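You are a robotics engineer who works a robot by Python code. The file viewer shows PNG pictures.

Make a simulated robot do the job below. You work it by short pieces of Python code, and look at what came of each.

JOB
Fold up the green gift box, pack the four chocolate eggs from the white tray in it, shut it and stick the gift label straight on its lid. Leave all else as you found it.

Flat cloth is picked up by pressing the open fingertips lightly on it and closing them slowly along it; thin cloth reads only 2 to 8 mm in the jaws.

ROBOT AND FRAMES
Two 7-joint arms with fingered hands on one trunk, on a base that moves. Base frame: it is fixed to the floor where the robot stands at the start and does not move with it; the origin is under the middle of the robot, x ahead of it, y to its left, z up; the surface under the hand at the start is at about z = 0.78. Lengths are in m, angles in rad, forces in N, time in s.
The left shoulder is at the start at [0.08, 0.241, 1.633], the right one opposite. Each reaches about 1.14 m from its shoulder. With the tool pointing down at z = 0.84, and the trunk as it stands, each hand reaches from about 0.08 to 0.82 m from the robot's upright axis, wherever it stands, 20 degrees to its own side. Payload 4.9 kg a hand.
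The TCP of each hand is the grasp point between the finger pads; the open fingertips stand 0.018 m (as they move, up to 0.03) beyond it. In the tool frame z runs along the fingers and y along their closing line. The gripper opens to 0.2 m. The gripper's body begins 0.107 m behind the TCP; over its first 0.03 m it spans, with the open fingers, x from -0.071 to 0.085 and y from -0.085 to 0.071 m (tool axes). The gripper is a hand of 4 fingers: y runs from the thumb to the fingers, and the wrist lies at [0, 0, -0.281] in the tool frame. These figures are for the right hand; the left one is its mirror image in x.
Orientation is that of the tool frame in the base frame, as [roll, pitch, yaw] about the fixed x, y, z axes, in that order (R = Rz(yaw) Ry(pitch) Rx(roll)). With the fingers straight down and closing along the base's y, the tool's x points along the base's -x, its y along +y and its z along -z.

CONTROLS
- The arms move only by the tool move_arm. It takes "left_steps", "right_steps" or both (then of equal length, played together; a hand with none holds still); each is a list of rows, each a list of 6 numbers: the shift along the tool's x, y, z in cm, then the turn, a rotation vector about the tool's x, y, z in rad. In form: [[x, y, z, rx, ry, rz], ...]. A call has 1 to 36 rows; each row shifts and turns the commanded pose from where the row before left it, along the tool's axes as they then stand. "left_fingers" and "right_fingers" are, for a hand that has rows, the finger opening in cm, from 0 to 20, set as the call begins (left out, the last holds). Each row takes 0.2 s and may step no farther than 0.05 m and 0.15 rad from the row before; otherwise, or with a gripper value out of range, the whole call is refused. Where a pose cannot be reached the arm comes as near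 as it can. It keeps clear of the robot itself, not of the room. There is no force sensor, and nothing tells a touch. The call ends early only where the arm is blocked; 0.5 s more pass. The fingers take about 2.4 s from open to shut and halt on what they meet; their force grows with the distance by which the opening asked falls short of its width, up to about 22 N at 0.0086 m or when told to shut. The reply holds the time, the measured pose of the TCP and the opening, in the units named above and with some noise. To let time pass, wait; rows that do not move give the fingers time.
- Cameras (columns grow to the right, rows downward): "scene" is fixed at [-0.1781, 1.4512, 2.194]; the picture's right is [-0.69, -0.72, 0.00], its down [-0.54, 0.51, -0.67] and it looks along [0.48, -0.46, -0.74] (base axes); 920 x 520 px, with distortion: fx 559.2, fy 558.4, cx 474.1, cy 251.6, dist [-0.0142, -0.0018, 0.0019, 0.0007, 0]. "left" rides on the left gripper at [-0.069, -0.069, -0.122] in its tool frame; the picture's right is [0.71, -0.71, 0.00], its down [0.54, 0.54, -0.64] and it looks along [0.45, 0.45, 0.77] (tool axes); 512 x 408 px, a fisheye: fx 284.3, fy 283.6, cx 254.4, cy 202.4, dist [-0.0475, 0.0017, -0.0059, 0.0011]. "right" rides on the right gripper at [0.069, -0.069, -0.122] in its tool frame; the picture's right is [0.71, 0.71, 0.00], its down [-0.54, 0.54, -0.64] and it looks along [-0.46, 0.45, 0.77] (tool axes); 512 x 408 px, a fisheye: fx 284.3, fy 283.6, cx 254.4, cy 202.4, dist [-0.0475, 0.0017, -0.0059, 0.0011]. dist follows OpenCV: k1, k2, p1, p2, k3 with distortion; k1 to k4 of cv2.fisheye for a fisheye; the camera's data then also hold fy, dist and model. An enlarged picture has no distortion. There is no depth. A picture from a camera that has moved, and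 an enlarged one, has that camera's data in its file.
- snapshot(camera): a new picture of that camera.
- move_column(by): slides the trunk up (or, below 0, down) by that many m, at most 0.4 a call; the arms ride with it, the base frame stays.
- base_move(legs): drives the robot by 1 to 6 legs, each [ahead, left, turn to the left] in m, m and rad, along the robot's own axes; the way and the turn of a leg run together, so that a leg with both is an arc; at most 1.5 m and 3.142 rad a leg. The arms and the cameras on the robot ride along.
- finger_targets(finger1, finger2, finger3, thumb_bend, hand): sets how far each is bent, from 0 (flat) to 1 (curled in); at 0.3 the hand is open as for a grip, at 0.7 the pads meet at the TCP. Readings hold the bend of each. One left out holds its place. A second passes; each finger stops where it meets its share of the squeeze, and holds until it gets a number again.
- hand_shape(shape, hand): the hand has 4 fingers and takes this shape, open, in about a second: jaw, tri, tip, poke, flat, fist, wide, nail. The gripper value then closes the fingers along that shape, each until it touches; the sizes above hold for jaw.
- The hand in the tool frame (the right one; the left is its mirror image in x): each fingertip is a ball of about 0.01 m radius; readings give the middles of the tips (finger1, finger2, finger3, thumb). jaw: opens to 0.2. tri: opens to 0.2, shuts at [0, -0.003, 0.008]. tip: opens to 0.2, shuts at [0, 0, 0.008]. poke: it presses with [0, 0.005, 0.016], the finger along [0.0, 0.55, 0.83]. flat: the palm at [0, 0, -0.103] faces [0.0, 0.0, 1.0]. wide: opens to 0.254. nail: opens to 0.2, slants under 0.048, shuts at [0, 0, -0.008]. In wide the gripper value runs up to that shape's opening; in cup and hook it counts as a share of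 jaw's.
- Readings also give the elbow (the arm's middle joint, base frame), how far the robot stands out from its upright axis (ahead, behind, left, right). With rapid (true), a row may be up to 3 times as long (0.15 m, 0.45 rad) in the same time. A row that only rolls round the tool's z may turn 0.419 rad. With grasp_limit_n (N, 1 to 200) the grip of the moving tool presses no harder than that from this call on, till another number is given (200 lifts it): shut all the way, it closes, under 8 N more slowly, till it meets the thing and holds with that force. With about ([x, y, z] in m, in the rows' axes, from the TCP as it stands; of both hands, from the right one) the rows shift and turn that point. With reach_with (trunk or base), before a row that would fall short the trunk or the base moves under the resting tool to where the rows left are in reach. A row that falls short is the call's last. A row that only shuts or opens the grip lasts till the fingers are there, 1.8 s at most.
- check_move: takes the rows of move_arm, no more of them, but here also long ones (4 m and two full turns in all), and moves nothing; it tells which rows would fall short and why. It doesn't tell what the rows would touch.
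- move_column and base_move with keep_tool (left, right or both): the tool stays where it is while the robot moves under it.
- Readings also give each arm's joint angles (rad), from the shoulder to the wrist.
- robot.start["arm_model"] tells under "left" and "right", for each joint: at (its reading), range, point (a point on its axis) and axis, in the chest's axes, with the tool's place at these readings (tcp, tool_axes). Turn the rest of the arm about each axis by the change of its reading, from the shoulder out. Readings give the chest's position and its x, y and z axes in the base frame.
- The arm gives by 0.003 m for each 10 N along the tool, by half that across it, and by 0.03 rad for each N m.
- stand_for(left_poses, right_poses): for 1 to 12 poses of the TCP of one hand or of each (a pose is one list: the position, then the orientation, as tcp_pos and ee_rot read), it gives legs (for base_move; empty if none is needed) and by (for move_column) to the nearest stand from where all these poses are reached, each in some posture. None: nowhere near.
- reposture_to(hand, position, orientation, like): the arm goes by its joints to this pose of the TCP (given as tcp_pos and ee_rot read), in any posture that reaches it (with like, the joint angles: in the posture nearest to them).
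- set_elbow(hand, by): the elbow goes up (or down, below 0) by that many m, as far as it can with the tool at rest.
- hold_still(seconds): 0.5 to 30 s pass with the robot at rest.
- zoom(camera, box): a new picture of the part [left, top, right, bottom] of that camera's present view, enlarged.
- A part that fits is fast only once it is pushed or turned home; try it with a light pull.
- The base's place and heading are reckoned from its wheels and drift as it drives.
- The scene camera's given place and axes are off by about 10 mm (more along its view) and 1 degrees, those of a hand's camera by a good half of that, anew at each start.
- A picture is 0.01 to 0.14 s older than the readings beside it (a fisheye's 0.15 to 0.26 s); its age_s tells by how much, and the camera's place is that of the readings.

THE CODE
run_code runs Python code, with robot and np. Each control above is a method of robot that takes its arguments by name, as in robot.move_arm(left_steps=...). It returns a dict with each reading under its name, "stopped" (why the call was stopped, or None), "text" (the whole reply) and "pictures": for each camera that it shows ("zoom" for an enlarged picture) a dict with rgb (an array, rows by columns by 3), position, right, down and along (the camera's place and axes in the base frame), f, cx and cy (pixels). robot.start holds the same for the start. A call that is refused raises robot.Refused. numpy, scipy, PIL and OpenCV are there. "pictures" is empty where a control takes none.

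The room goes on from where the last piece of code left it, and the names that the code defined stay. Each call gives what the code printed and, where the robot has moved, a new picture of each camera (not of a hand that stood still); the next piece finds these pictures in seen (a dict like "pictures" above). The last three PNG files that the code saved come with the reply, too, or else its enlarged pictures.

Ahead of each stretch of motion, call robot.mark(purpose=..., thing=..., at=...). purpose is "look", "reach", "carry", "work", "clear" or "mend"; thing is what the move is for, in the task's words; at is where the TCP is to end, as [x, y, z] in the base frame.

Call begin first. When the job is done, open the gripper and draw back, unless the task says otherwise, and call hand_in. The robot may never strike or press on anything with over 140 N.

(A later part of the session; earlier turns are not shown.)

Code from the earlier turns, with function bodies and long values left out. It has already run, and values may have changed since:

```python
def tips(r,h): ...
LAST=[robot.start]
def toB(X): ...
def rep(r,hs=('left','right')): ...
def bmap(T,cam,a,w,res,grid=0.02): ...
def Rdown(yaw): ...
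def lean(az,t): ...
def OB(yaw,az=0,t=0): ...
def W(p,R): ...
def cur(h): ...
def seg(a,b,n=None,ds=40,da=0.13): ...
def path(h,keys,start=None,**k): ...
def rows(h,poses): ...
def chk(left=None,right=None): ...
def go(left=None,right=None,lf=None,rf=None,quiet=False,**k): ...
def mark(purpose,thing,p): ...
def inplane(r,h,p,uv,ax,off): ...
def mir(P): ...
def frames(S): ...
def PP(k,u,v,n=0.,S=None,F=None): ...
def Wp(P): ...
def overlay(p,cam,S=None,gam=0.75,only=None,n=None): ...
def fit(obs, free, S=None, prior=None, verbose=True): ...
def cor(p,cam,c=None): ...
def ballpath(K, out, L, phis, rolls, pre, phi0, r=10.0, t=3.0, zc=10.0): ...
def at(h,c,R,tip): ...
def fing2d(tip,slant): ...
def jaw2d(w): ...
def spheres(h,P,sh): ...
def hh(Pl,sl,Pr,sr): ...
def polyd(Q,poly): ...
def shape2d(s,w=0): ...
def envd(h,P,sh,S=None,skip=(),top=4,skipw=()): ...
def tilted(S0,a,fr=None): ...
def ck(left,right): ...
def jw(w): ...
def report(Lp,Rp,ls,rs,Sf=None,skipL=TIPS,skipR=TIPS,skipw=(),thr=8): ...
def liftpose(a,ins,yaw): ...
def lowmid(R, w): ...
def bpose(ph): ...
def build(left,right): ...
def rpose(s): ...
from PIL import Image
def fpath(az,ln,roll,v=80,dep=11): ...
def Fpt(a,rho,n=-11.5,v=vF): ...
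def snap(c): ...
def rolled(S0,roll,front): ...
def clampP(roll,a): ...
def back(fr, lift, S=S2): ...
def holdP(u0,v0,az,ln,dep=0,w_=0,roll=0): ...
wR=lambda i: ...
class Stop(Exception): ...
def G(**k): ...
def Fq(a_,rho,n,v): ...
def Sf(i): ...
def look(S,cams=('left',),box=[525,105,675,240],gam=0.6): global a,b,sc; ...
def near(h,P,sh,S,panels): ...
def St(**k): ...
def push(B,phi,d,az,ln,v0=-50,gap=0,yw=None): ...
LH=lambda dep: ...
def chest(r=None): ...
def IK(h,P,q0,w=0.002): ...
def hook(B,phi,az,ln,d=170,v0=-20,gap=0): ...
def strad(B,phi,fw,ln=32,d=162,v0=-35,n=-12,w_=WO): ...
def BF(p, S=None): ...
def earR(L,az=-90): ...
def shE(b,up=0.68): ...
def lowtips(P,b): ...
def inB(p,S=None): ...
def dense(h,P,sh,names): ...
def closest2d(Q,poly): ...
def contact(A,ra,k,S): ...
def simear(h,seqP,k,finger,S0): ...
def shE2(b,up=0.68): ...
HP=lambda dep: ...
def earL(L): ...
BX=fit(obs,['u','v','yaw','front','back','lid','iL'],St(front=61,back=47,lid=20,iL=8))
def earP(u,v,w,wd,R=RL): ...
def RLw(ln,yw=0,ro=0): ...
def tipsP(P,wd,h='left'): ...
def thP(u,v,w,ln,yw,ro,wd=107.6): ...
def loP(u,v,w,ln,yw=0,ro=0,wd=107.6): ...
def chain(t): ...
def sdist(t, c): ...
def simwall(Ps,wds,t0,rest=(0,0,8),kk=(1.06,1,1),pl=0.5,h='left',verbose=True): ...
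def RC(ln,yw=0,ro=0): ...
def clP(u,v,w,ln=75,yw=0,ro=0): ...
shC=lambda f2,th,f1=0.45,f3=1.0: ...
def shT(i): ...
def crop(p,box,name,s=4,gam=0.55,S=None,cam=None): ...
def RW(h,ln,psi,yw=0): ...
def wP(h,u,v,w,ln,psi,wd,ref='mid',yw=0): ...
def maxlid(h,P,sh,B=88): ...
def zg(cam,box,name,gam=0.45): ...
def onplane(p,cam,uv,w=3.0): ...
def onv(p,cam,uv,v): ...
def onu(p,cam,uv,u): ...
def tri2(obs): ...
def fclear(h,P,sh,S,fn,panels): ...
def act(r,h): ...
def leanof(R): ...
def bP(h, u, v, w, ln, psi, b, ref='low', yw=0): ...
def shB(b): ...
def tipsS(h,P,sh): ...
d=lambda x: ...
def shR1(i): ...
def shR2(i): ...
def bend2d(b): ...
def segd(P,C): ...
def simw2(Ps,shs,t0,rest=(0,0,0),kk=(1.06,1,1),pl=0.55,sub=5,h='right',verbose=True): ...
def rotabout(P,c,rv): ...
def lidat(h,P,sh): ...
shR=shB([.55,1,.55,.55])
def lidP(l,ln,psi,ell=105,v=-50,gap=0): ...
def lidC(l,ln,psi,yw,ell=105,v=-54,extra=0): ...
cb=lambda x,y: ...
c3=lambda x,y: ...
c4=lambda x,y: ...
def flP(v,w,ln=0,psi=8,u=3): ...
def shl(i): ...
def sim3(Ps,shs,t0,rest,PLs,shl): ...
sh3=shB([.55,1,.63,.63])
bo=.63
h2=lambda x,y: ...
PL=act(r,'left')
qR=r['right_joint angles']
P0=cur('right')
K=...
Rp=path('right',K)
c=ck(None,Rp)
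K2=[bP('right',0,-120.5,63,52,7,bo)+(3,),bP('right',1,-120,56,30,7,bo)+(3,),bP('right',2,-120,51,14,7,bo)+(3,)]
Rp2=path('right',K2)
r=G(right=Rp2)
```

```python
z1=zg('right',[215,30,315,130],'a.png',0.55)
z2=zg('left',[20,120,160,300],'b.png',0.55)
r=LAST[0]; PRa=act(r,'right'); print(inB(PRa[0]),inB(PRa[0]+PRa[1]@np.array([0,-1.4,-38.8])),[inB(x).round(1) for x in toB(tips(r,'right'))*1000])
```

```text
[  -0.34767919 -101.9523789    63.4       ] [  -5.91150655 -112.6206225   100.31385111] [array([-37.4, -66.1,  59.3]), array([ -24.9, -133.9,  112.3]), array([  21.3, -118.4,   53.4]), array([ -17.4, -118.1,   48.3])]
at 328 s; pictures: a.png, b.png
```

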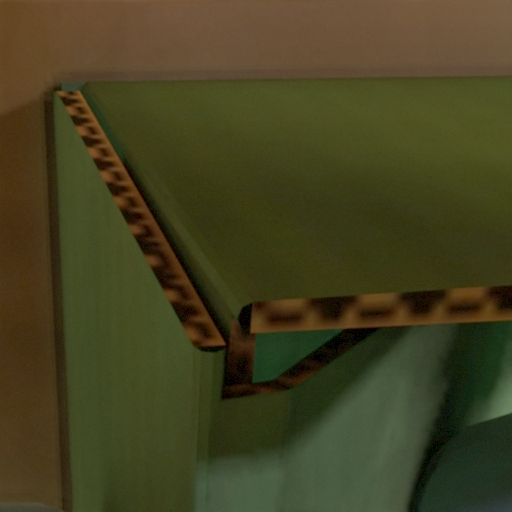

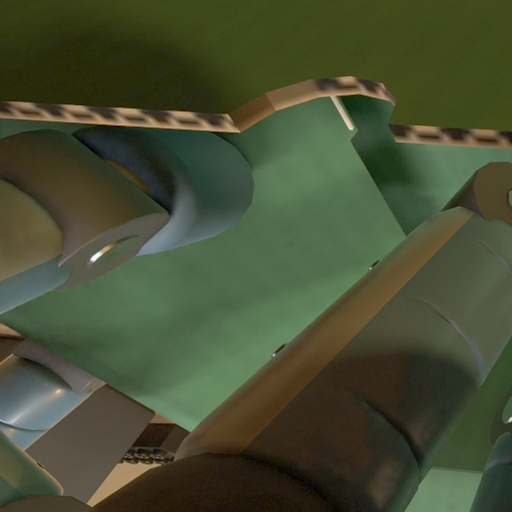

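```python
def tP(u,v,w,ln,psi=8): return (BF((u,v,w)),RW('right',ln,psi))
Rp=path('right',[tP(-1,-102,59,7)+(3,)]); print(ck(None,Rp),hh(PL,jw(0),Rp[-1],shB([.7,1,.63,.63])))
r=robot.finger_targets(finger1=0.78,hand='right'); print(r['right_bend'])
r=G(right=Rp)
PRa=act(r,'right'); print(inB(PRa[0]),inB(PRa[0]+PRa[1]@np.array([0,-1.4,-38.8])),[inB(x).round(1) for x in toB(tips(r,'right'))*1000])
z1=zg('right',[215,50,315,150],'a.png',0.55)
z2=zg('left',[20,120,160,300],'b.png',0.55)
```

```text
every row is in reach (36.6, 'palm', 'palm')
[0.58, 1.0, 0.63, 0.62]
t 329.7 stopped None base [0.1674, -0.1552, 0.238] chest z 1.4736
  right tcpB [ -67.7 -107.3   57.5] err [-0.5  1.2 -1.5] [ 1.  1. -4.] w 0.0326 fingers [0.58, 1.0, 0.63, 0.63]
    tipsB [[-90.7, -76.7, 47.7], [-95.3, -130.4, 109.7], [-49.2, -127.4, 49.5], [-87.3, -125.0, 43.7]] q [0.763, -0.25, -0.911, 2.021, -0.103, -1.703, -0.62]
[  -1.58591453 -100.84027583   57.5       ] [  -7.89707815 -106.54891511   95.38113847] [array([-26.6, -71.8,  47.7]), array([ -27.5, -125.7,  109.7]), array([  18.3, -119.6,   49.5]), array([ -19.9, -119.8,   43.7])]
at 330 s; pictures: scene, right, a.png, b.png
```

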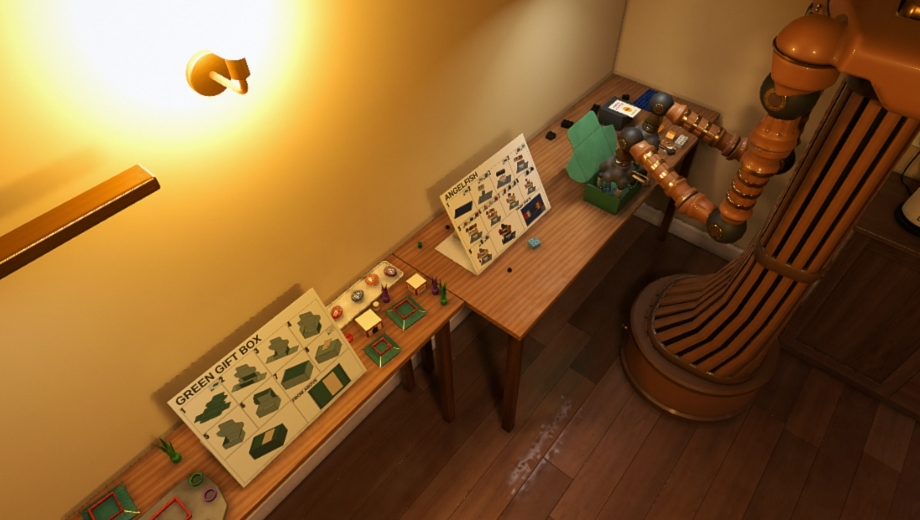

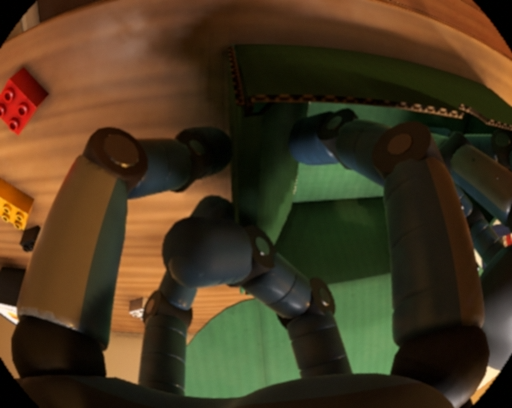

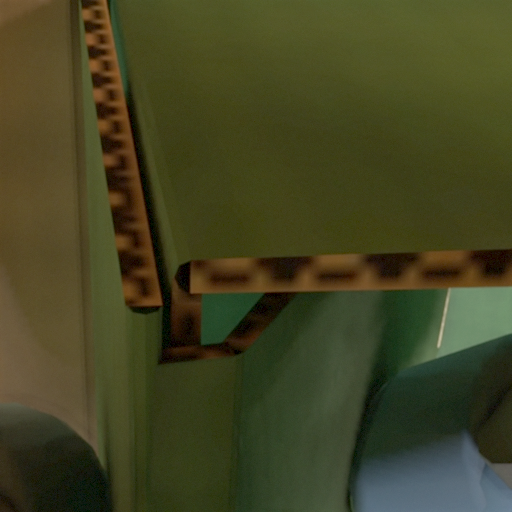

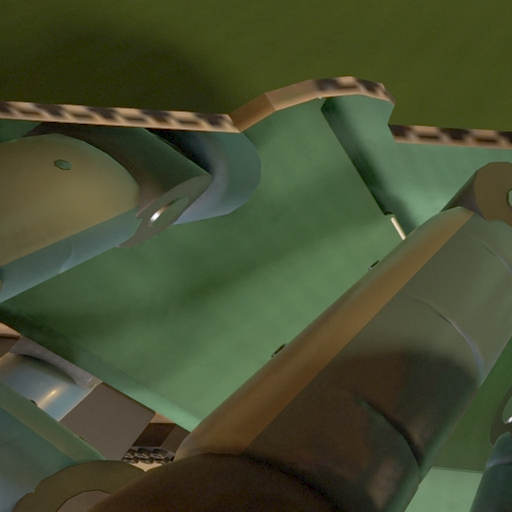

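```python
r=robot.finger_targets(finger1=0.78,hand='right'); print(r['right_bend'],r['text'][:900])
LAST[0]=r
print([inB(x).round(1) for x in toB(tips(r,'right'))*1000])
z1=zg('right',[215,50,315,150],'a.png',0.55)
z2=zg('left',[20,120,160,300],'b.png',0.55)
```

```text
[0.59, 1.0, 0.63, 0.63] t: 330.7
left_tcp_pos: [0.6441, 0.0166, 0.8048]
left_ee_rot: [2.973, -0.035, 0.947]
left_grip_width: 0.0002
left_shape: wide
left_bend: [0.7, 0.67, 0.7, 0.7]
left_fingertips: [[-0.0075, 0.0019, 0.0092], [0.0008, 0.012, 0.0111], [0.0075, 0.0008, 0.0088], [0.0004, -0.0098, 0.0082]]
left_joint angles: [-0.354, -0.084, -0.033, 1.888, 0.044, -1.639, -0.469]
left_elbow: [0.1941, 0.0961, 1.025]
right_tcp_pos: [0.6609, -0.1241, 0.8365]
right_ee_rot: [2.956, 0.012, 2.52]
right_grip_width: 0.0306
right_shape: fingers
right_bend: [0.59, 1.0, 0.63, 0.63]
right_fingertips: [[0.0366, 0.0002, 0.0104], [0.0002, -0.0257, -0.0579], [-0.0278, -0.0005, 0.008], [-0.0005, -0.0274, 0.0075]]
right_joint angles: [0.763, -0.25, -0.911, 2.021, -0.103, -1.703, -0.621]
right_elbow: [0.2466, -0.2944, 1.0336]
trunk travel left (down, up): [-0.492, 0.348]
robot x, y, heading: [0.1673, -0.1553, 0.238]
stands out: [0.559
[array([-26.3, -73.4,  46.9]), array([ -27.9, -125.5,  109.7]), array([  18.5, -119.5,   49.9]), array([ -19.5, -119.2,   45.1])]
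at 331 s; pictures: scene, a.png, b.png
```

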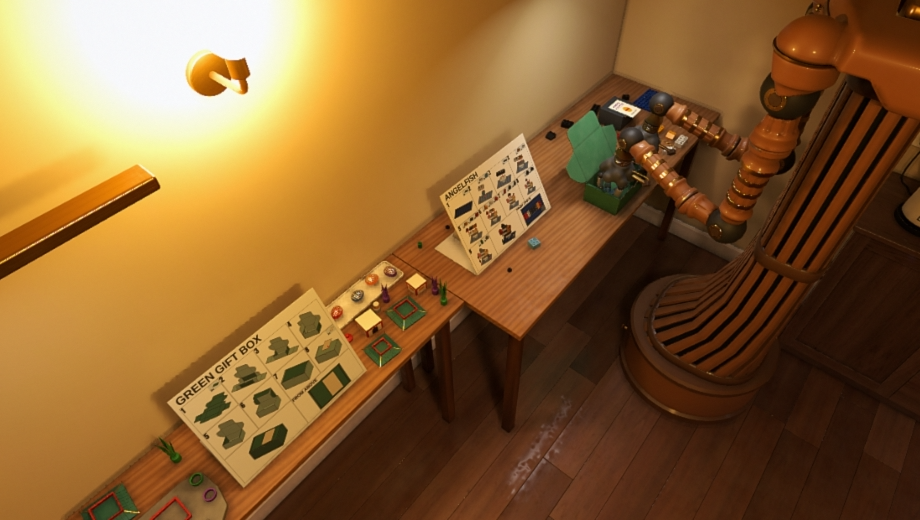

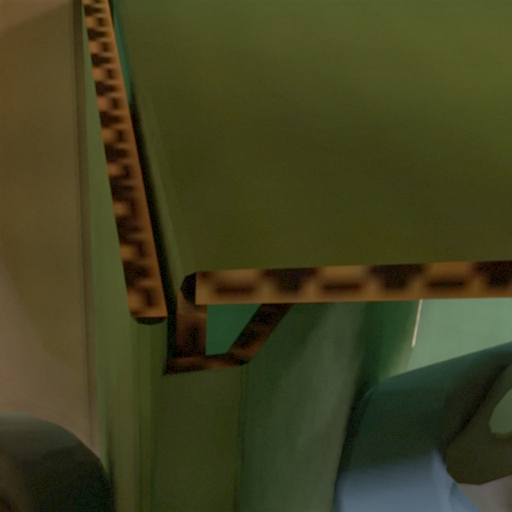

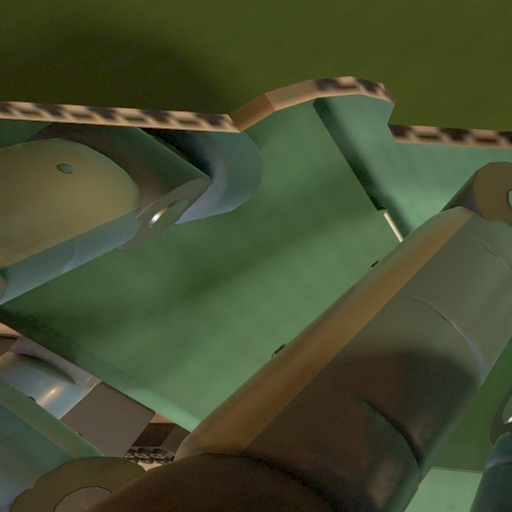

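```python
Rp=path('right',[tP(-1,-103,56,6)+(1,)]); print(ck(None,Rp))
r=G(right=Rp,grasp_limit_n=200); print(r['right_bend'])
r=robot.finger_targets(finger1=0.8,hand='right'); LAST[0]=r; print(r['right_bend'],r['right_fingertips'])
print([inB(x).round(1) for x in toB(tips(r,'right'))*1000])
z1=zg('right',[215,50,315,150],'a.png',0.55)
z2=zg('left',[20,120,160,300],'b.png',0.55)
```

```text
every row is in reach
t 331.2 stopped None base [0.1674, -0.1552, 0.238] chest z 1.4737
  right tcpB [ -67.5 -108.6   55.3] err [-0.2  0.9 -0.7] [ 4. -1. -1.] w 0.0302 fingers [0.59, 1.0, 0.63, 0.63]
    tipsB [[-88.2, -80.2, 43.7], [-95.0, -130.9, 107.8], [-48.1, -129.1, 47.3], [-86.3, -126.1, 43.1]] q [0.756, -0.248, -0.915, 2.014, -0.12, -1.698, -0.616]
[0.59, 1.0, 0.63, 0.63]
[0.6, 1.0, 0.63, 0.63] [[0.0324, 0.0007, 0.0124], [0.0002, -0.0257, -0.0579], [-0.028, -0.0005, 0.0087], [-0.0005, -0.0274, 0.0075]]
[array([-22.3, -77.2,  42.4]), array([ -27.5, -126. ,  107.7]), array([  19.2, -121. ,   47.2]), array([ -19.1, -120.6,   43. ])]
at 332 s; pictures: scene, right, a.png, b.png
```

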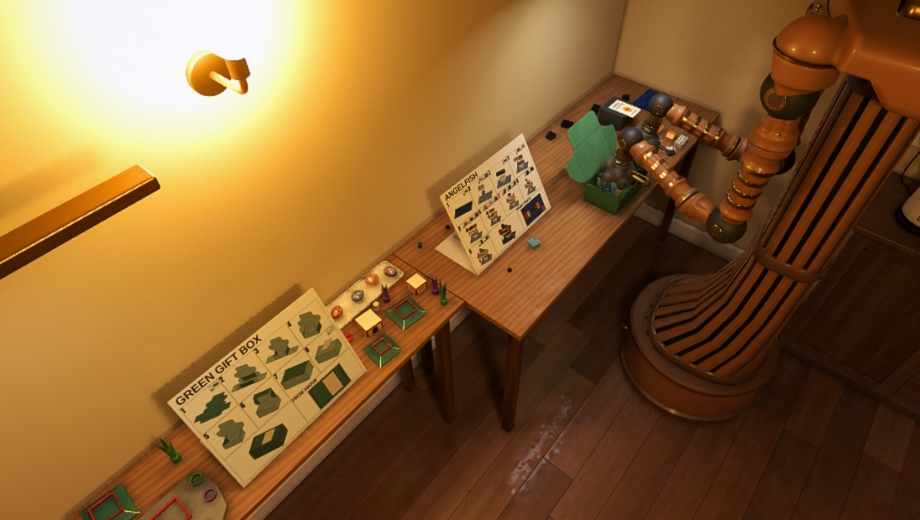

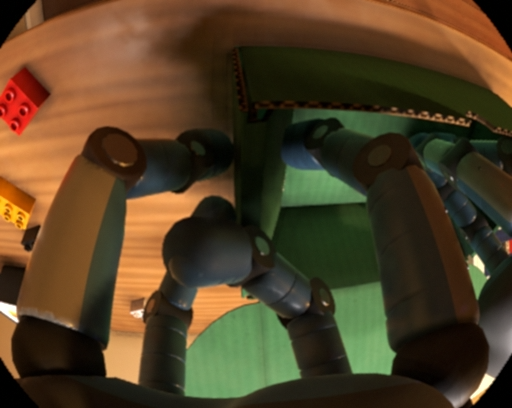

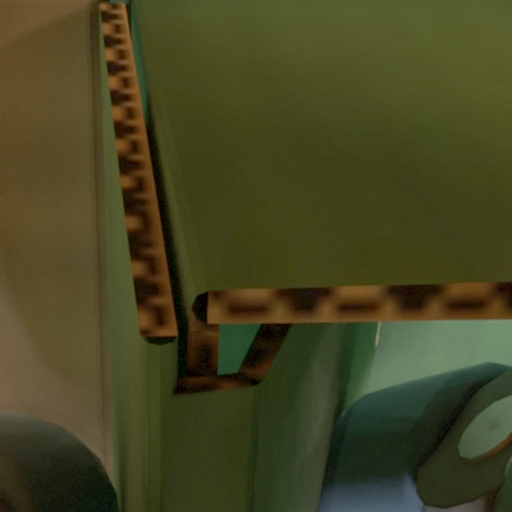

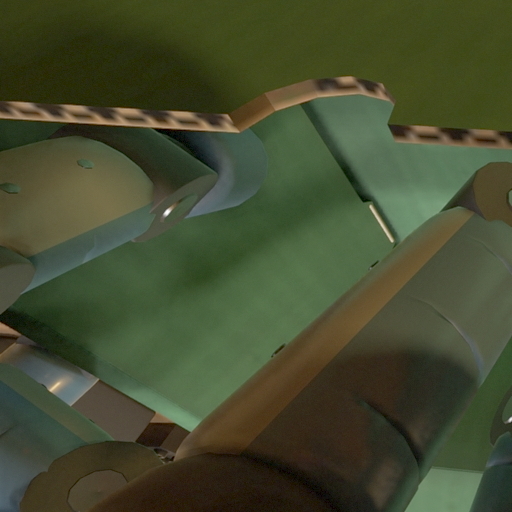

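```python
r=robot.finger_targets(finger1=0.8,finger3=0.66,thumb_bend=0.66,hand='right'); LAST[0]=r; print(r['right_bend'],r['right_fingertips'])
r=robot.hold_still(seconds=1.0); LAST[0]=r; print(r['right_bend'],r['right_fingertips']); rep(r)
print([inB(x).round(1) for x in toB(tips(r,'right'))*1000])
z1=zg('right',[215,50,315,150],'a.png',0.55)
z2=zg('left',[20,120,160,300],'b.png',0.55)
z3=zg('right',[225,120,325,240],'c.png',0.55)
```

```text
[0.6, 1.0, 0.67, 0.66] [[0.0309, 0.0041, 0.0137], [0.0002, -0.0257, -0.0579], [-0.0178, 0.0, 0.0086], [-0.0002, -0.017, 0.0071]]
[0.6, 1.0, 0.67, 0.66] [[0.0309, 0.0041, 0.0137], [0.0002, -0.0257, -0.0579], [-0.0178, 0.0, 0.0086], [-0.0002, -0.017, 0.0071]]
t 334.3 stopped None base [0.1674, -0.1553, 0.238] chest z 1.474
  left tcpB [-53.   33.1  22.8] err [ 1.6 -1.   1.9] [ 0. -5. -2.] w 0.0002 wide [0.7, 0.67, 0.7, 0.7]
    tipsB [[-56.2, 25.8, 13.8], [-43.2, 23.5, 13.9], [-45.6, 36.5, 14.5], [-57.9, 39.8, 13.1]] q [-0.354, -0.084, -0.033, 1.888, 0.04, -1.637, -0.469]
  right tcpB [ -68.2 -112.3   53.8] err [-0.9 -2.7 -2.2] [ 2. -0. -1.] w 0.0231 fingers [0.6, 1.0, 0.67, 0.66]
    tipsB [[-83.5, -85.1, 40.3], [-95.6, -134.5, 106.4], [-55.2, -124.8, 45.8], [-79.5, -122.8, 43.9]] q [0.757, -0.25, -0.909, 2.014, -0.122, -1.698, -0.62]
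[array([-18.9, -79.7,  40.3]), array([ -27.6, -129.8,  106.4]), array([  12.2, -117.4,   45.8]), array([ -12.3, -117.1,   43.9])]
at 334 s; pictures: scene, right, a.png, b.png, c.png
```

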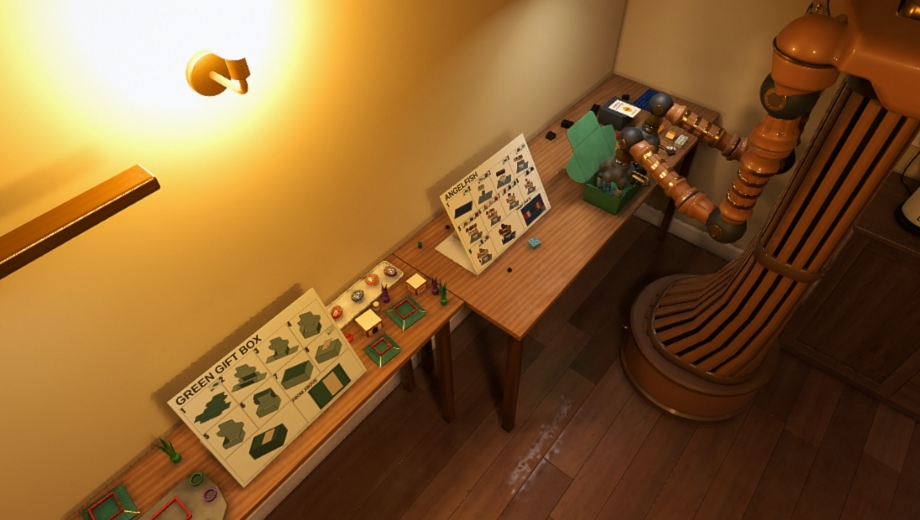

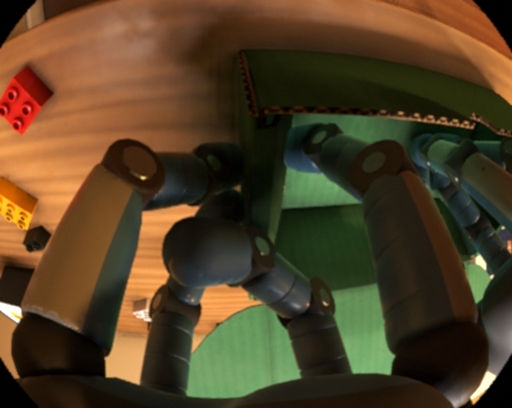

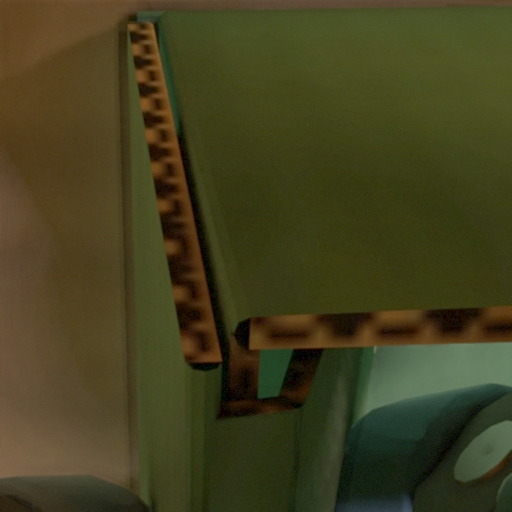

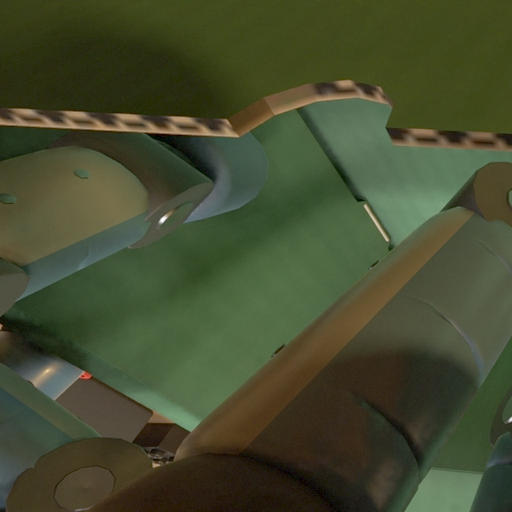

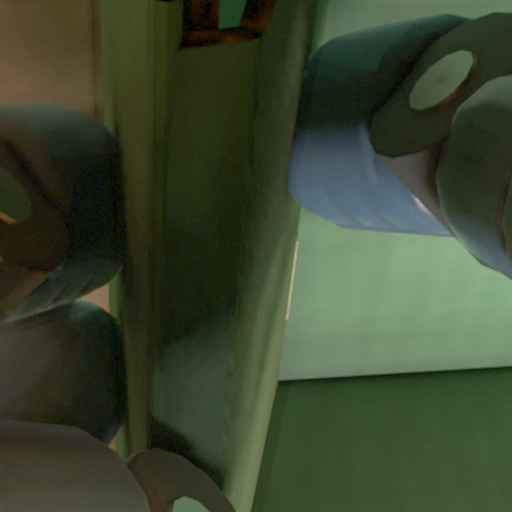

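```python
PLc=cur('left'); Lp=path('left',[(PLc[0]+[0,0,-5],PLc[1],2)])
PRc=cur('right'); print(inB(PRc[0]))
Rp=[PRc]+path('right',[tP(-1,-114,57.5,5)+(4,)]); print(ck(Lp,Rp))
mark('work','right side wall: push the inner wall out against the ears',Rp[-1][0])
r=G(left=Lp,right=Rp); print(r['right_bend'],r['right_fingertips'])
print([inB(x).round(1) for x in toB(tips(r,'right'))*1000])
z1=zg('right',[215,50,315,150],'a.png',0.55)
z2=zg('left',[20,120,160,300],'b.png',0.55)
z3=zg('right',[225,120,325,240],'c.png',0.55)
```

```text
[  -1. -103.   56.]
every row is in reach
t 335.8 stopped None base [0.1673, -0.1551, 0.238] chest z 1.4734
  left tcpB [-53.2  33.2  22.6] err [ 1.4 -0.8  6.7] [-1. -7.  0.] w 0.0002 wide [0.7, 0.67, 0.7, 0.7]
    tipsB [[-56.3, 25.9, 13.6], [-43.9, 23.6, 14.5], [-45.8, 36.6, 14.3], [-58.0, 39.9, 12.9]] q [-0.354, -0.084, -0.033, 1.888, 0.042, -1.634, -0.469]
  right tcpB [ -69.1 -117.2   55.7] err [-1.1  3.3 -1.8] [ 4. -1. -2.] w 0.0333 fingers [0.59, 1.0, 0.64, 0.65]
    tipsB [[-84.8, -86.5, 41.4], [-96.6, -138.5, 108.6], [-53.8, -134.1, 47.6], [-88.6, -135.4, 38.6]] q [0.752, -0.248, -0.902, 2.019, -0.131, -1.703, -0.623]
[0.59, 1.0, 0.64, 0.65] [[0.0339, 0.0061, 0.0143], [0.0002, -0.0257, -0.0579], [-0.0225, -0.0011, 0.0088], [-0.0003, -0.0291, 0.0125]]
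[array([-20. , -81.2,  41.4]), array([ -28.3, -133.9,  108.6]), array([  14.1, -126.6,   47.6]), array([ -20.5, -130.3,   38.6])]
at 336 s; pictures: scene, right, a.png, b.png, c.png
```

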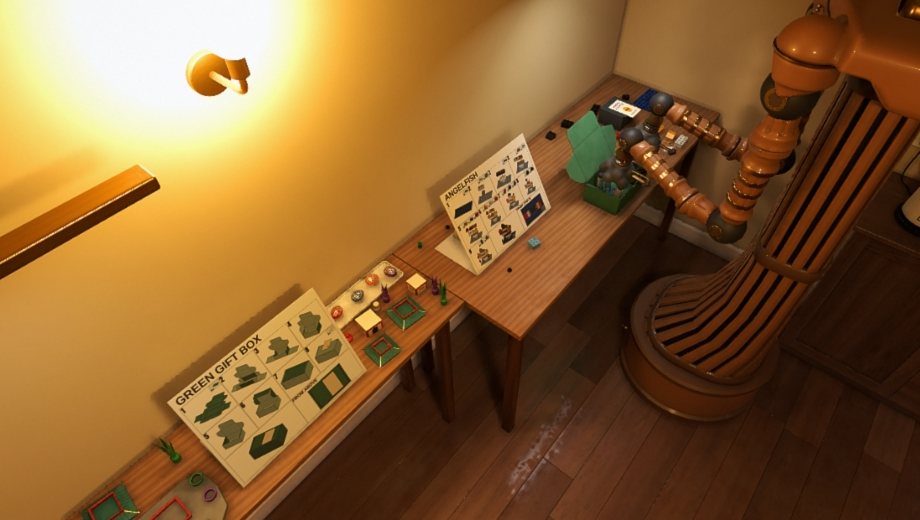

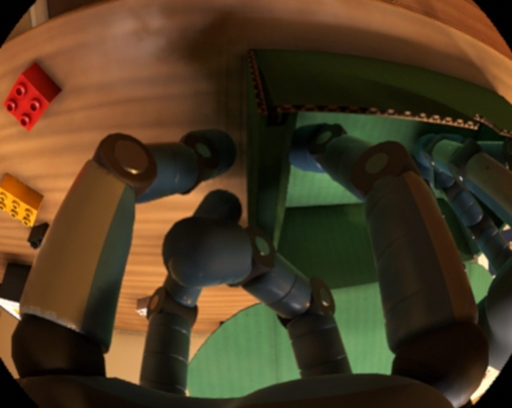

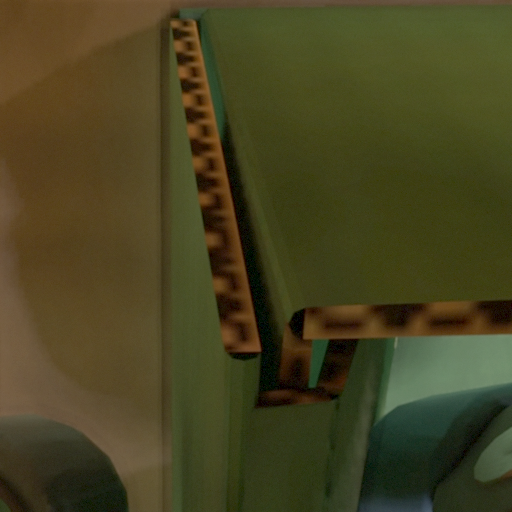

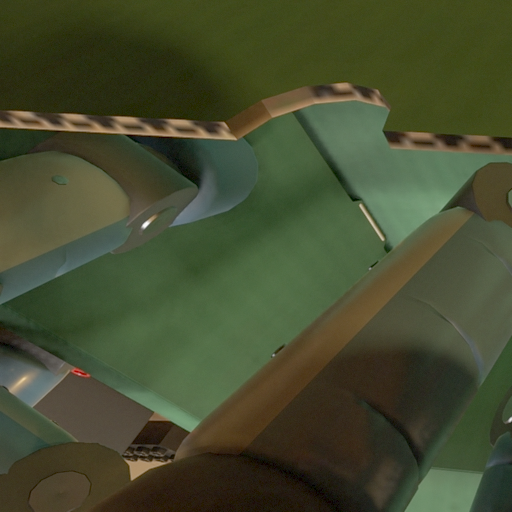

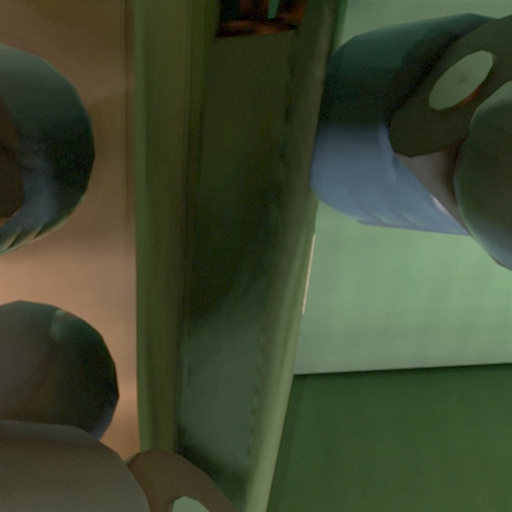

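```python
PLc=cur('left'); Lp=path('left',[(PLc[0]+[0,0,-3],PLc[1],3)])
Rp=path('right',[tP(-1,-109,53,5)+(1,),tP(-1,-110,48,5)+(1,),tP(-1,-116,49,5)+(1,),tP(-1,-122,57,5)+(3,)]); print(ck(Lp,Rp))
r=G(left=Lp,right=Rp); print(r['right_bend'],r['right_fingertips'])
print([inB(x).round(1) for x in toB(tips(r,'right'))*1000])
z1=zg('right',[215,50,315,150],'a.png',0.55)
z2=zg('left',[20,120,160,300],'b.png',0.55)
z3=zg('right',[225,120,325,240],'c.png',0.55)
```

```text
every row is in reach
t 337.4 stopped None base [0.1674, -0.1552, 0.238] chest z 1.4733
  left tcpB [-52.   32.2  23.3] err [ 2.6 -1.8 10.4] [-1. -7. -1.] w 0.0002 wide [0.7, 0.67, 0.7, 0.7]
    tipsB [[-55.1, 24.9, 14.3], [-42.7, 22.6, 15.2], [-44.0, 35.1, 15.4], [-56.8, 39.0, 13.6]] q [-0.354, -0.082, -0.035, 1.885, 0.042, -1.634, -0.468]
  right tcpB [ -68.6 -123.5   55.8] err [-0.   5.  -1.2] [ 7. -3. -4.] w 0.0336 fingers [0.57, 1.0, 0.66, 0.66]
    tipsB [[-84.5, -86.2, 42.0], [-96.3, -144.9, 108.6], [-54.8, -138.0, 48.3], [-82.2, -136.4, 45.3]] q [0.749, -0.257, -0.876, 2.025, -0.127, -1.696, -0.642]
[0.57, 1.0, 0.66, 0.66] [[0.039, 0.0101, 0.0144], [0.0002, -0.0257, -0.0579], [-0.0198, -0.0005, 0.0082], [-0.0005, -0.0202, 0.0073]]
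[array([-19.8, -81. ,  42. ]), array([ -27.6, -140.3,  108.6]), array([  13.4, -130.6,   48.3]), array([ -14. , -130.8,   45.3])]
at 337 s; pictures: scene, right, a.png, b.png, c.png
```

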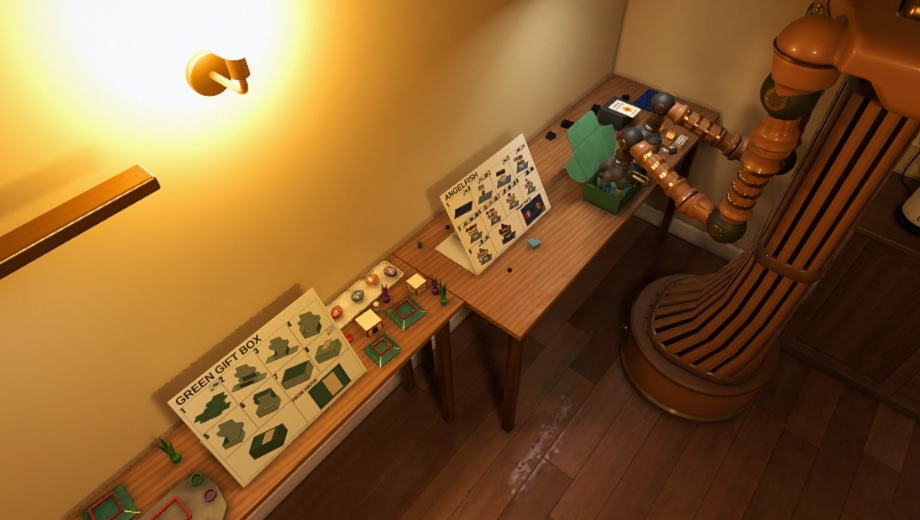

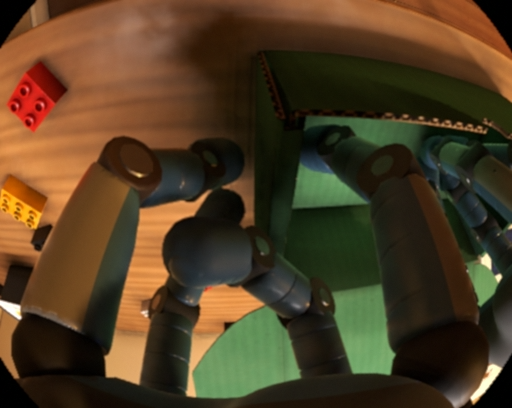

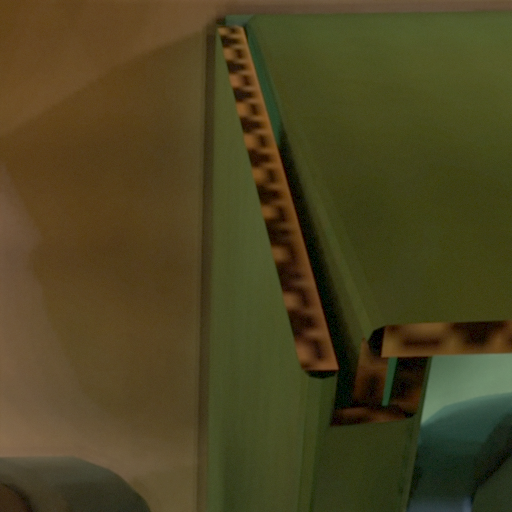

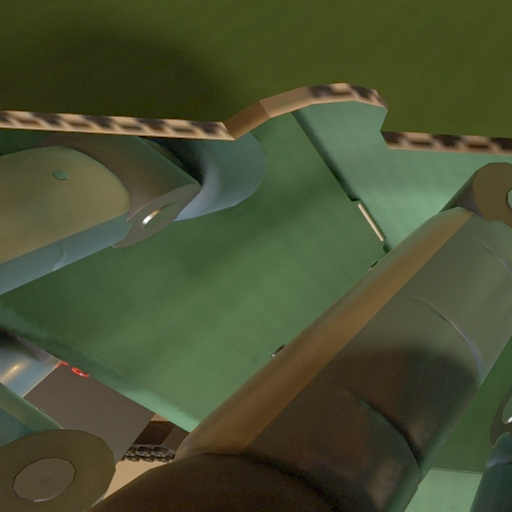

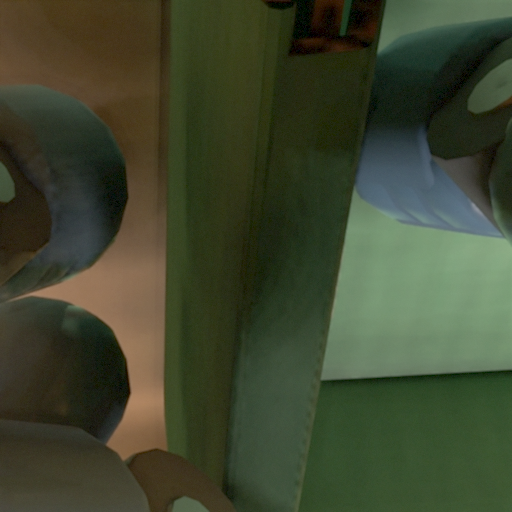

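```python
za=zg('left',[90,165,150,225],'a.png',0.55)
r=robot.hold_still(seconds=3.0); LAST[0]=r; rep(r)
zb=zg('left',[90,165,150,225],'b.png',0.55)
z1=zg('right',[255,90,315,150],'c.png',0.5)
```

```text
t 340.4 stopped None base [0.1674, -0.1552, 0.238] chest z 1.4734
  left tcpB [-52.1  32.3  23.3] err [ 2.5 -1.8 10.4] [-1. -7. -1.] w 0.0002 wide [0.7, 0.67, 0.7, 0.7]
    tipsB [[-55.2, 24.9, 14.3], [-42.8, 22.6, 15.2], [-44.1, 35.1, 15.4], [-56.9, 39.0, 13.6]] q [-0.354, -0.082, -0.035, 1.885, 0.044, -1.634, -0.468]
  right tcpB [ -68.7 -123.4   56. ] err [-0.1  5.1 -1. ] [ 4. -6. -4.] w 0.0336 fingers [0.57, 1.0, 0.66, 0.66]
    tipsB [[-84.6, -86.3, 42.0], [-96.6, -144.7, 108.8], [-54.9, -138.0, 48.6], [-82.2, -136.4, 45.5]] q [0.747, -0.257, -0.876, 2.025, -0.129, -1.696, -0.642]
at 340 s; pictures: scene, a.png, b.png, c.png
```

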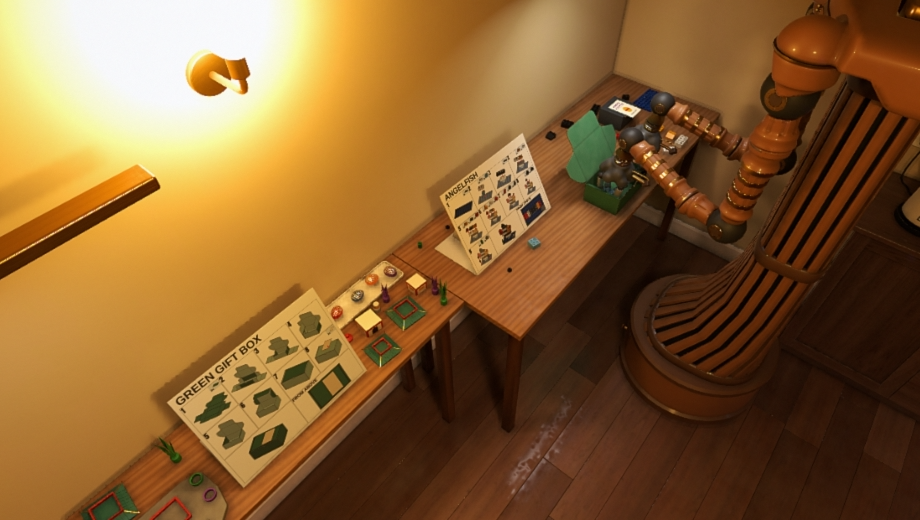

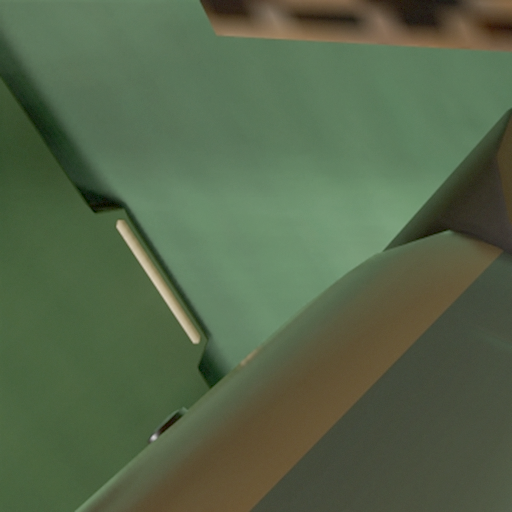

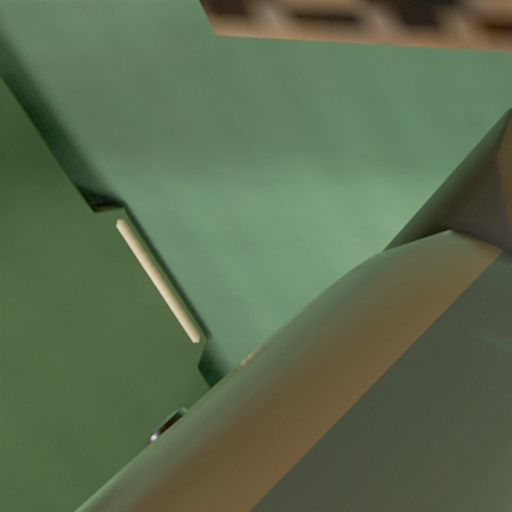

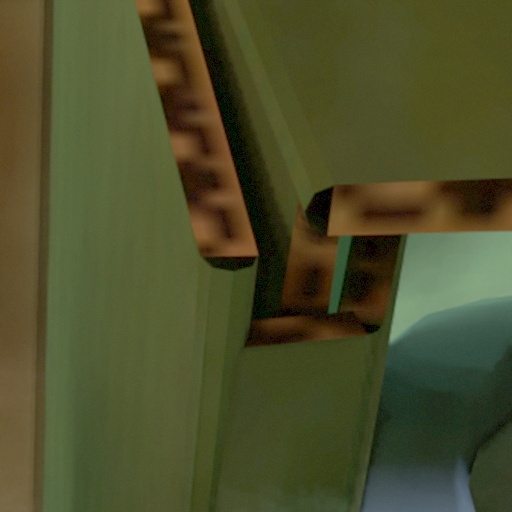

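```python
print(onplane(zb,'left',(127,207),3.2),onplane(zb,'left',(208,338),3.2),onplane(zb,'left',(95,213),5.5))
b=snap('left'); a=snap('right')
z1=zg('right',[240,40,340,140],'c.png',0.5)
Image.fromarray((255*(b['rgb']/255.)**0.55).astype(np.uint8)).resize((1280,1020),Image.LANCZOS).save('b.png')
Image.fromarray((255*(a['rgb']/255.)**0.55).astype(np.uint8)).resize((1280,1020),Image.LANCZOS).save('a.png')
```

```text
[ 26.99464059 -79.59292831   3.2       ] [ 49.02237926 -80.0936674    3.2       ] [ 25.77373885 -81.45394027   5.5       ]
at 340 s; pictures: c.png, b.png, a.png
```

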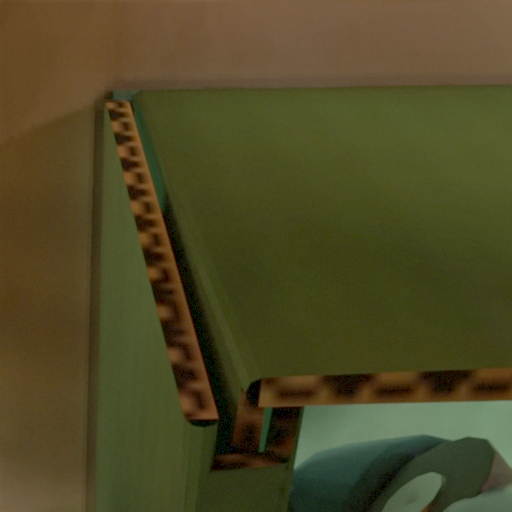

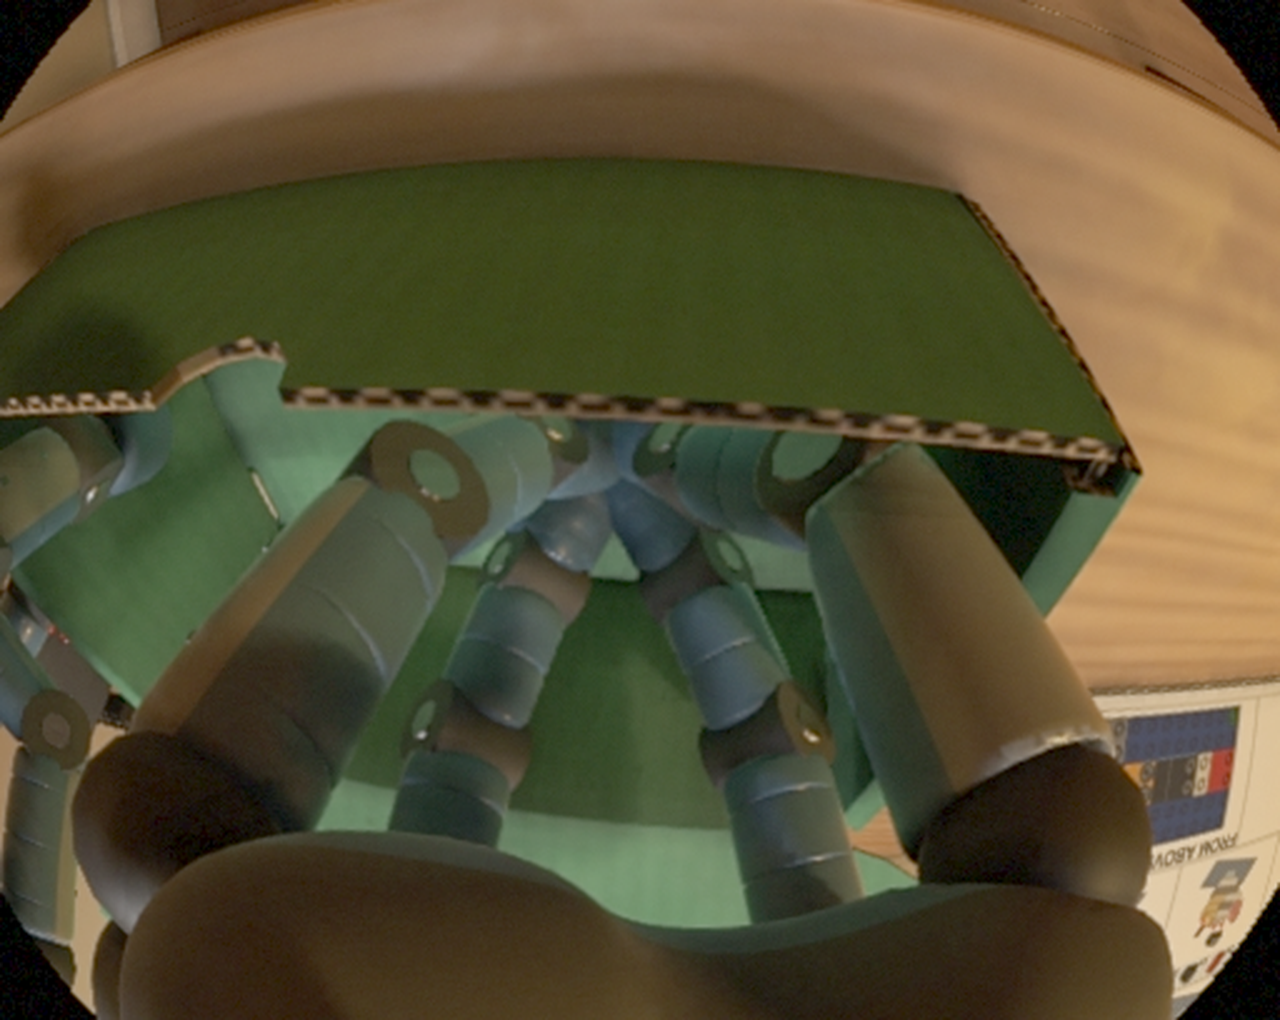

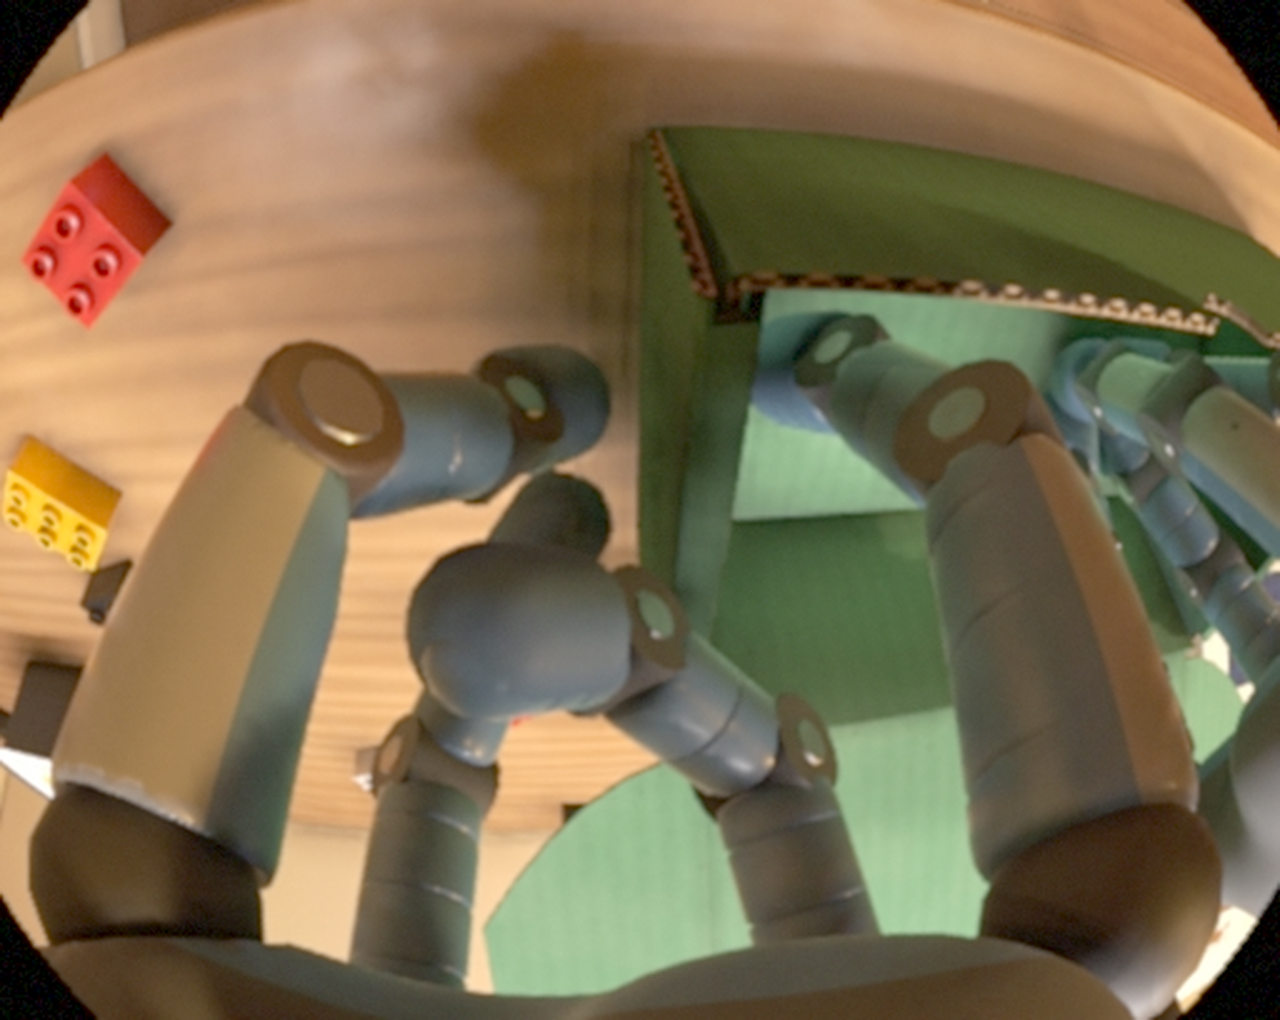

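```python
BX.update(oR=89,sR=85,iR=80,eFR=90,eBR=90)
r=LAST[0]; qL=r['left_joint angles']; qR=r['right_joint angles']
def cP(h,u,v,w,ln,psi=0,yw=0): return at(h,BF((u,v,w)),RW(h,ln,psi,yw),np.array([0,0,8.]))
SE=St(sR=60,iR=121)
for ln,w in ((50,20),(55,21),(60,23)):
    for psi in (0,4):
        P=cP('left',0,-85,w,ln,psi); print(ln,w,psi,tipsS('left',P,jw(0)).tolist(),envd('left',P,jw(0),SE,(),5),IK('left',P,qL)[:2])
PLp=cP('left',0,-85,21,55,2)
def longck(Pl,Pr):
    kw={}
    for h,P in (('left',Pl),('right',Pr)):
        kw[h+'_steps']=rows(h,P)[0]
    return robot.check_move(**kw)['text'].split('\nleft fingertips')[0][:420]
shc=shB([.57,1,.66,.66])
for name,PRb,sh in (('closed',cP('right',0,-124,22,55,5),jw(0)),('cur',bP('right',0,-119,30,70,5,.66),shc),('cur up',bP('right',0,-119,50,70,5,.66),shc)):
    print(name,hh(PLp,jw(0),PRb,sh),longck([cur('left'),PLp],[PRb,PRb]))
```

```text
50 20 0 [[-7.0, -90.0, 25.0], [7.0, -90.0, 25.0], [7.0, -80.0, 15.0], [-7.0, -80.0, 15.0]] [(-0.1, 'f3d', 'base'), (2.3, 'f2dT', 'iR'), (2.9, 'f3d', 'table'), (3.5, 'f1dT', 'eFR'), (3.5, 'f2dT', 'eBR')] (array([-0.26, -0.03,  0.04,  1.6 ,  0.87, -1.46, -0.69]), np.float64(0.0))
50 20 4 [[-7.0, -90.0, 25.0], [7.0, -90.0, 26.0], [7.0, -80.0, 15.0], [-7.0, -80.0, 14.0]] [(-1.2, 'thm', 'base'), (1.8, 'thm', 'table'), (2.3, 'f1dT', 'iR'), (3.5, 'f1dT', 'eFR'), (3.5, 'f2dT', 'eBR')] (array([-0.25, -0.06,  0.03,  1.62,  0.87, -1.41, -0.74]), np.float64(0.0))
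55 21 0 [[-7.0, -89.0, 27.0], [7.0, -89.0, 27.0], [7.0, -81.0, 15.0], [-7.0, -81.0, 15.0]] [(-1.2, 'f3m', 'base'), (1.8, 'f3m', 'table'), (2.7, 'f2dT', 'iR'), (3.9, 'f1dT', 'eFR'), (3.9, 'f2dT', 'eBR')] (array([-0.24, -0.03,  0.06,  1.55,  0.96, -1.46, -0.76]), np.float64(0.0))
55 21 4 [[-7.0, -89.0, 26.0], [7.0, -89.0, 27.0], [7.0, -81.0, 16.0], [-7.0, -81.0, 15.0]] [(-2.8, 'thm', 'base'), (-0.4, 'palm', 'front'), (0.2, 'thm', 'table'), (2.7, 'f1dT', 'iR'), (3.9, 'f1dT', 'eFR')] (array([-0.24, -0.05,  0.05,  1.57,  0.96, -1.41, -0.81]), np.float64(0.0))
60 23 0 [[-7.0, -89.0, 29.0], [7.0, -89.0, 29.0], [7.0, -81.0, 17.0], [-7.0, -81.0, 17.0]] [(-1.7, 'f3m', 'base'), (0.6, 'palm', 'front'), (1.3, 'f3m', 'table'), (1.3, 'wrist', 'sL'), (1.5, 'wrist', 'iL')] (array([-0.23, -0.02,  0.07,  1.5 ,  1.05, -1.46, -0.83]), np.float64(0.0))
60 23 4 [[-7.0, -89.0, 29.0], [7.0, -89.0, 30.0], [7.0, -81.0, 17.0], [-7.0, -81.0, 16.0]] [(-5.2, 'palm', 'front'), (-3.3, 'thm', 'base'), (-0.3, 'thm', 'table'), (1.1, 'wrist', 'sL'), (1.3, 'wrist', 'iL')] (array([-0.22, -0.04,  0.06,  1.52,  1.06, -1.42, -0.89]), np.float64(0.0))
closed (9.9, 'f1dT', 'f1dT') every row is in reach
cur (7.9, 'f1m', 'f1dT') every row is in reach
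cur up (12.9, 'f1d', 'thdT') every row is in reach
at 340 s; pictures: scene
```

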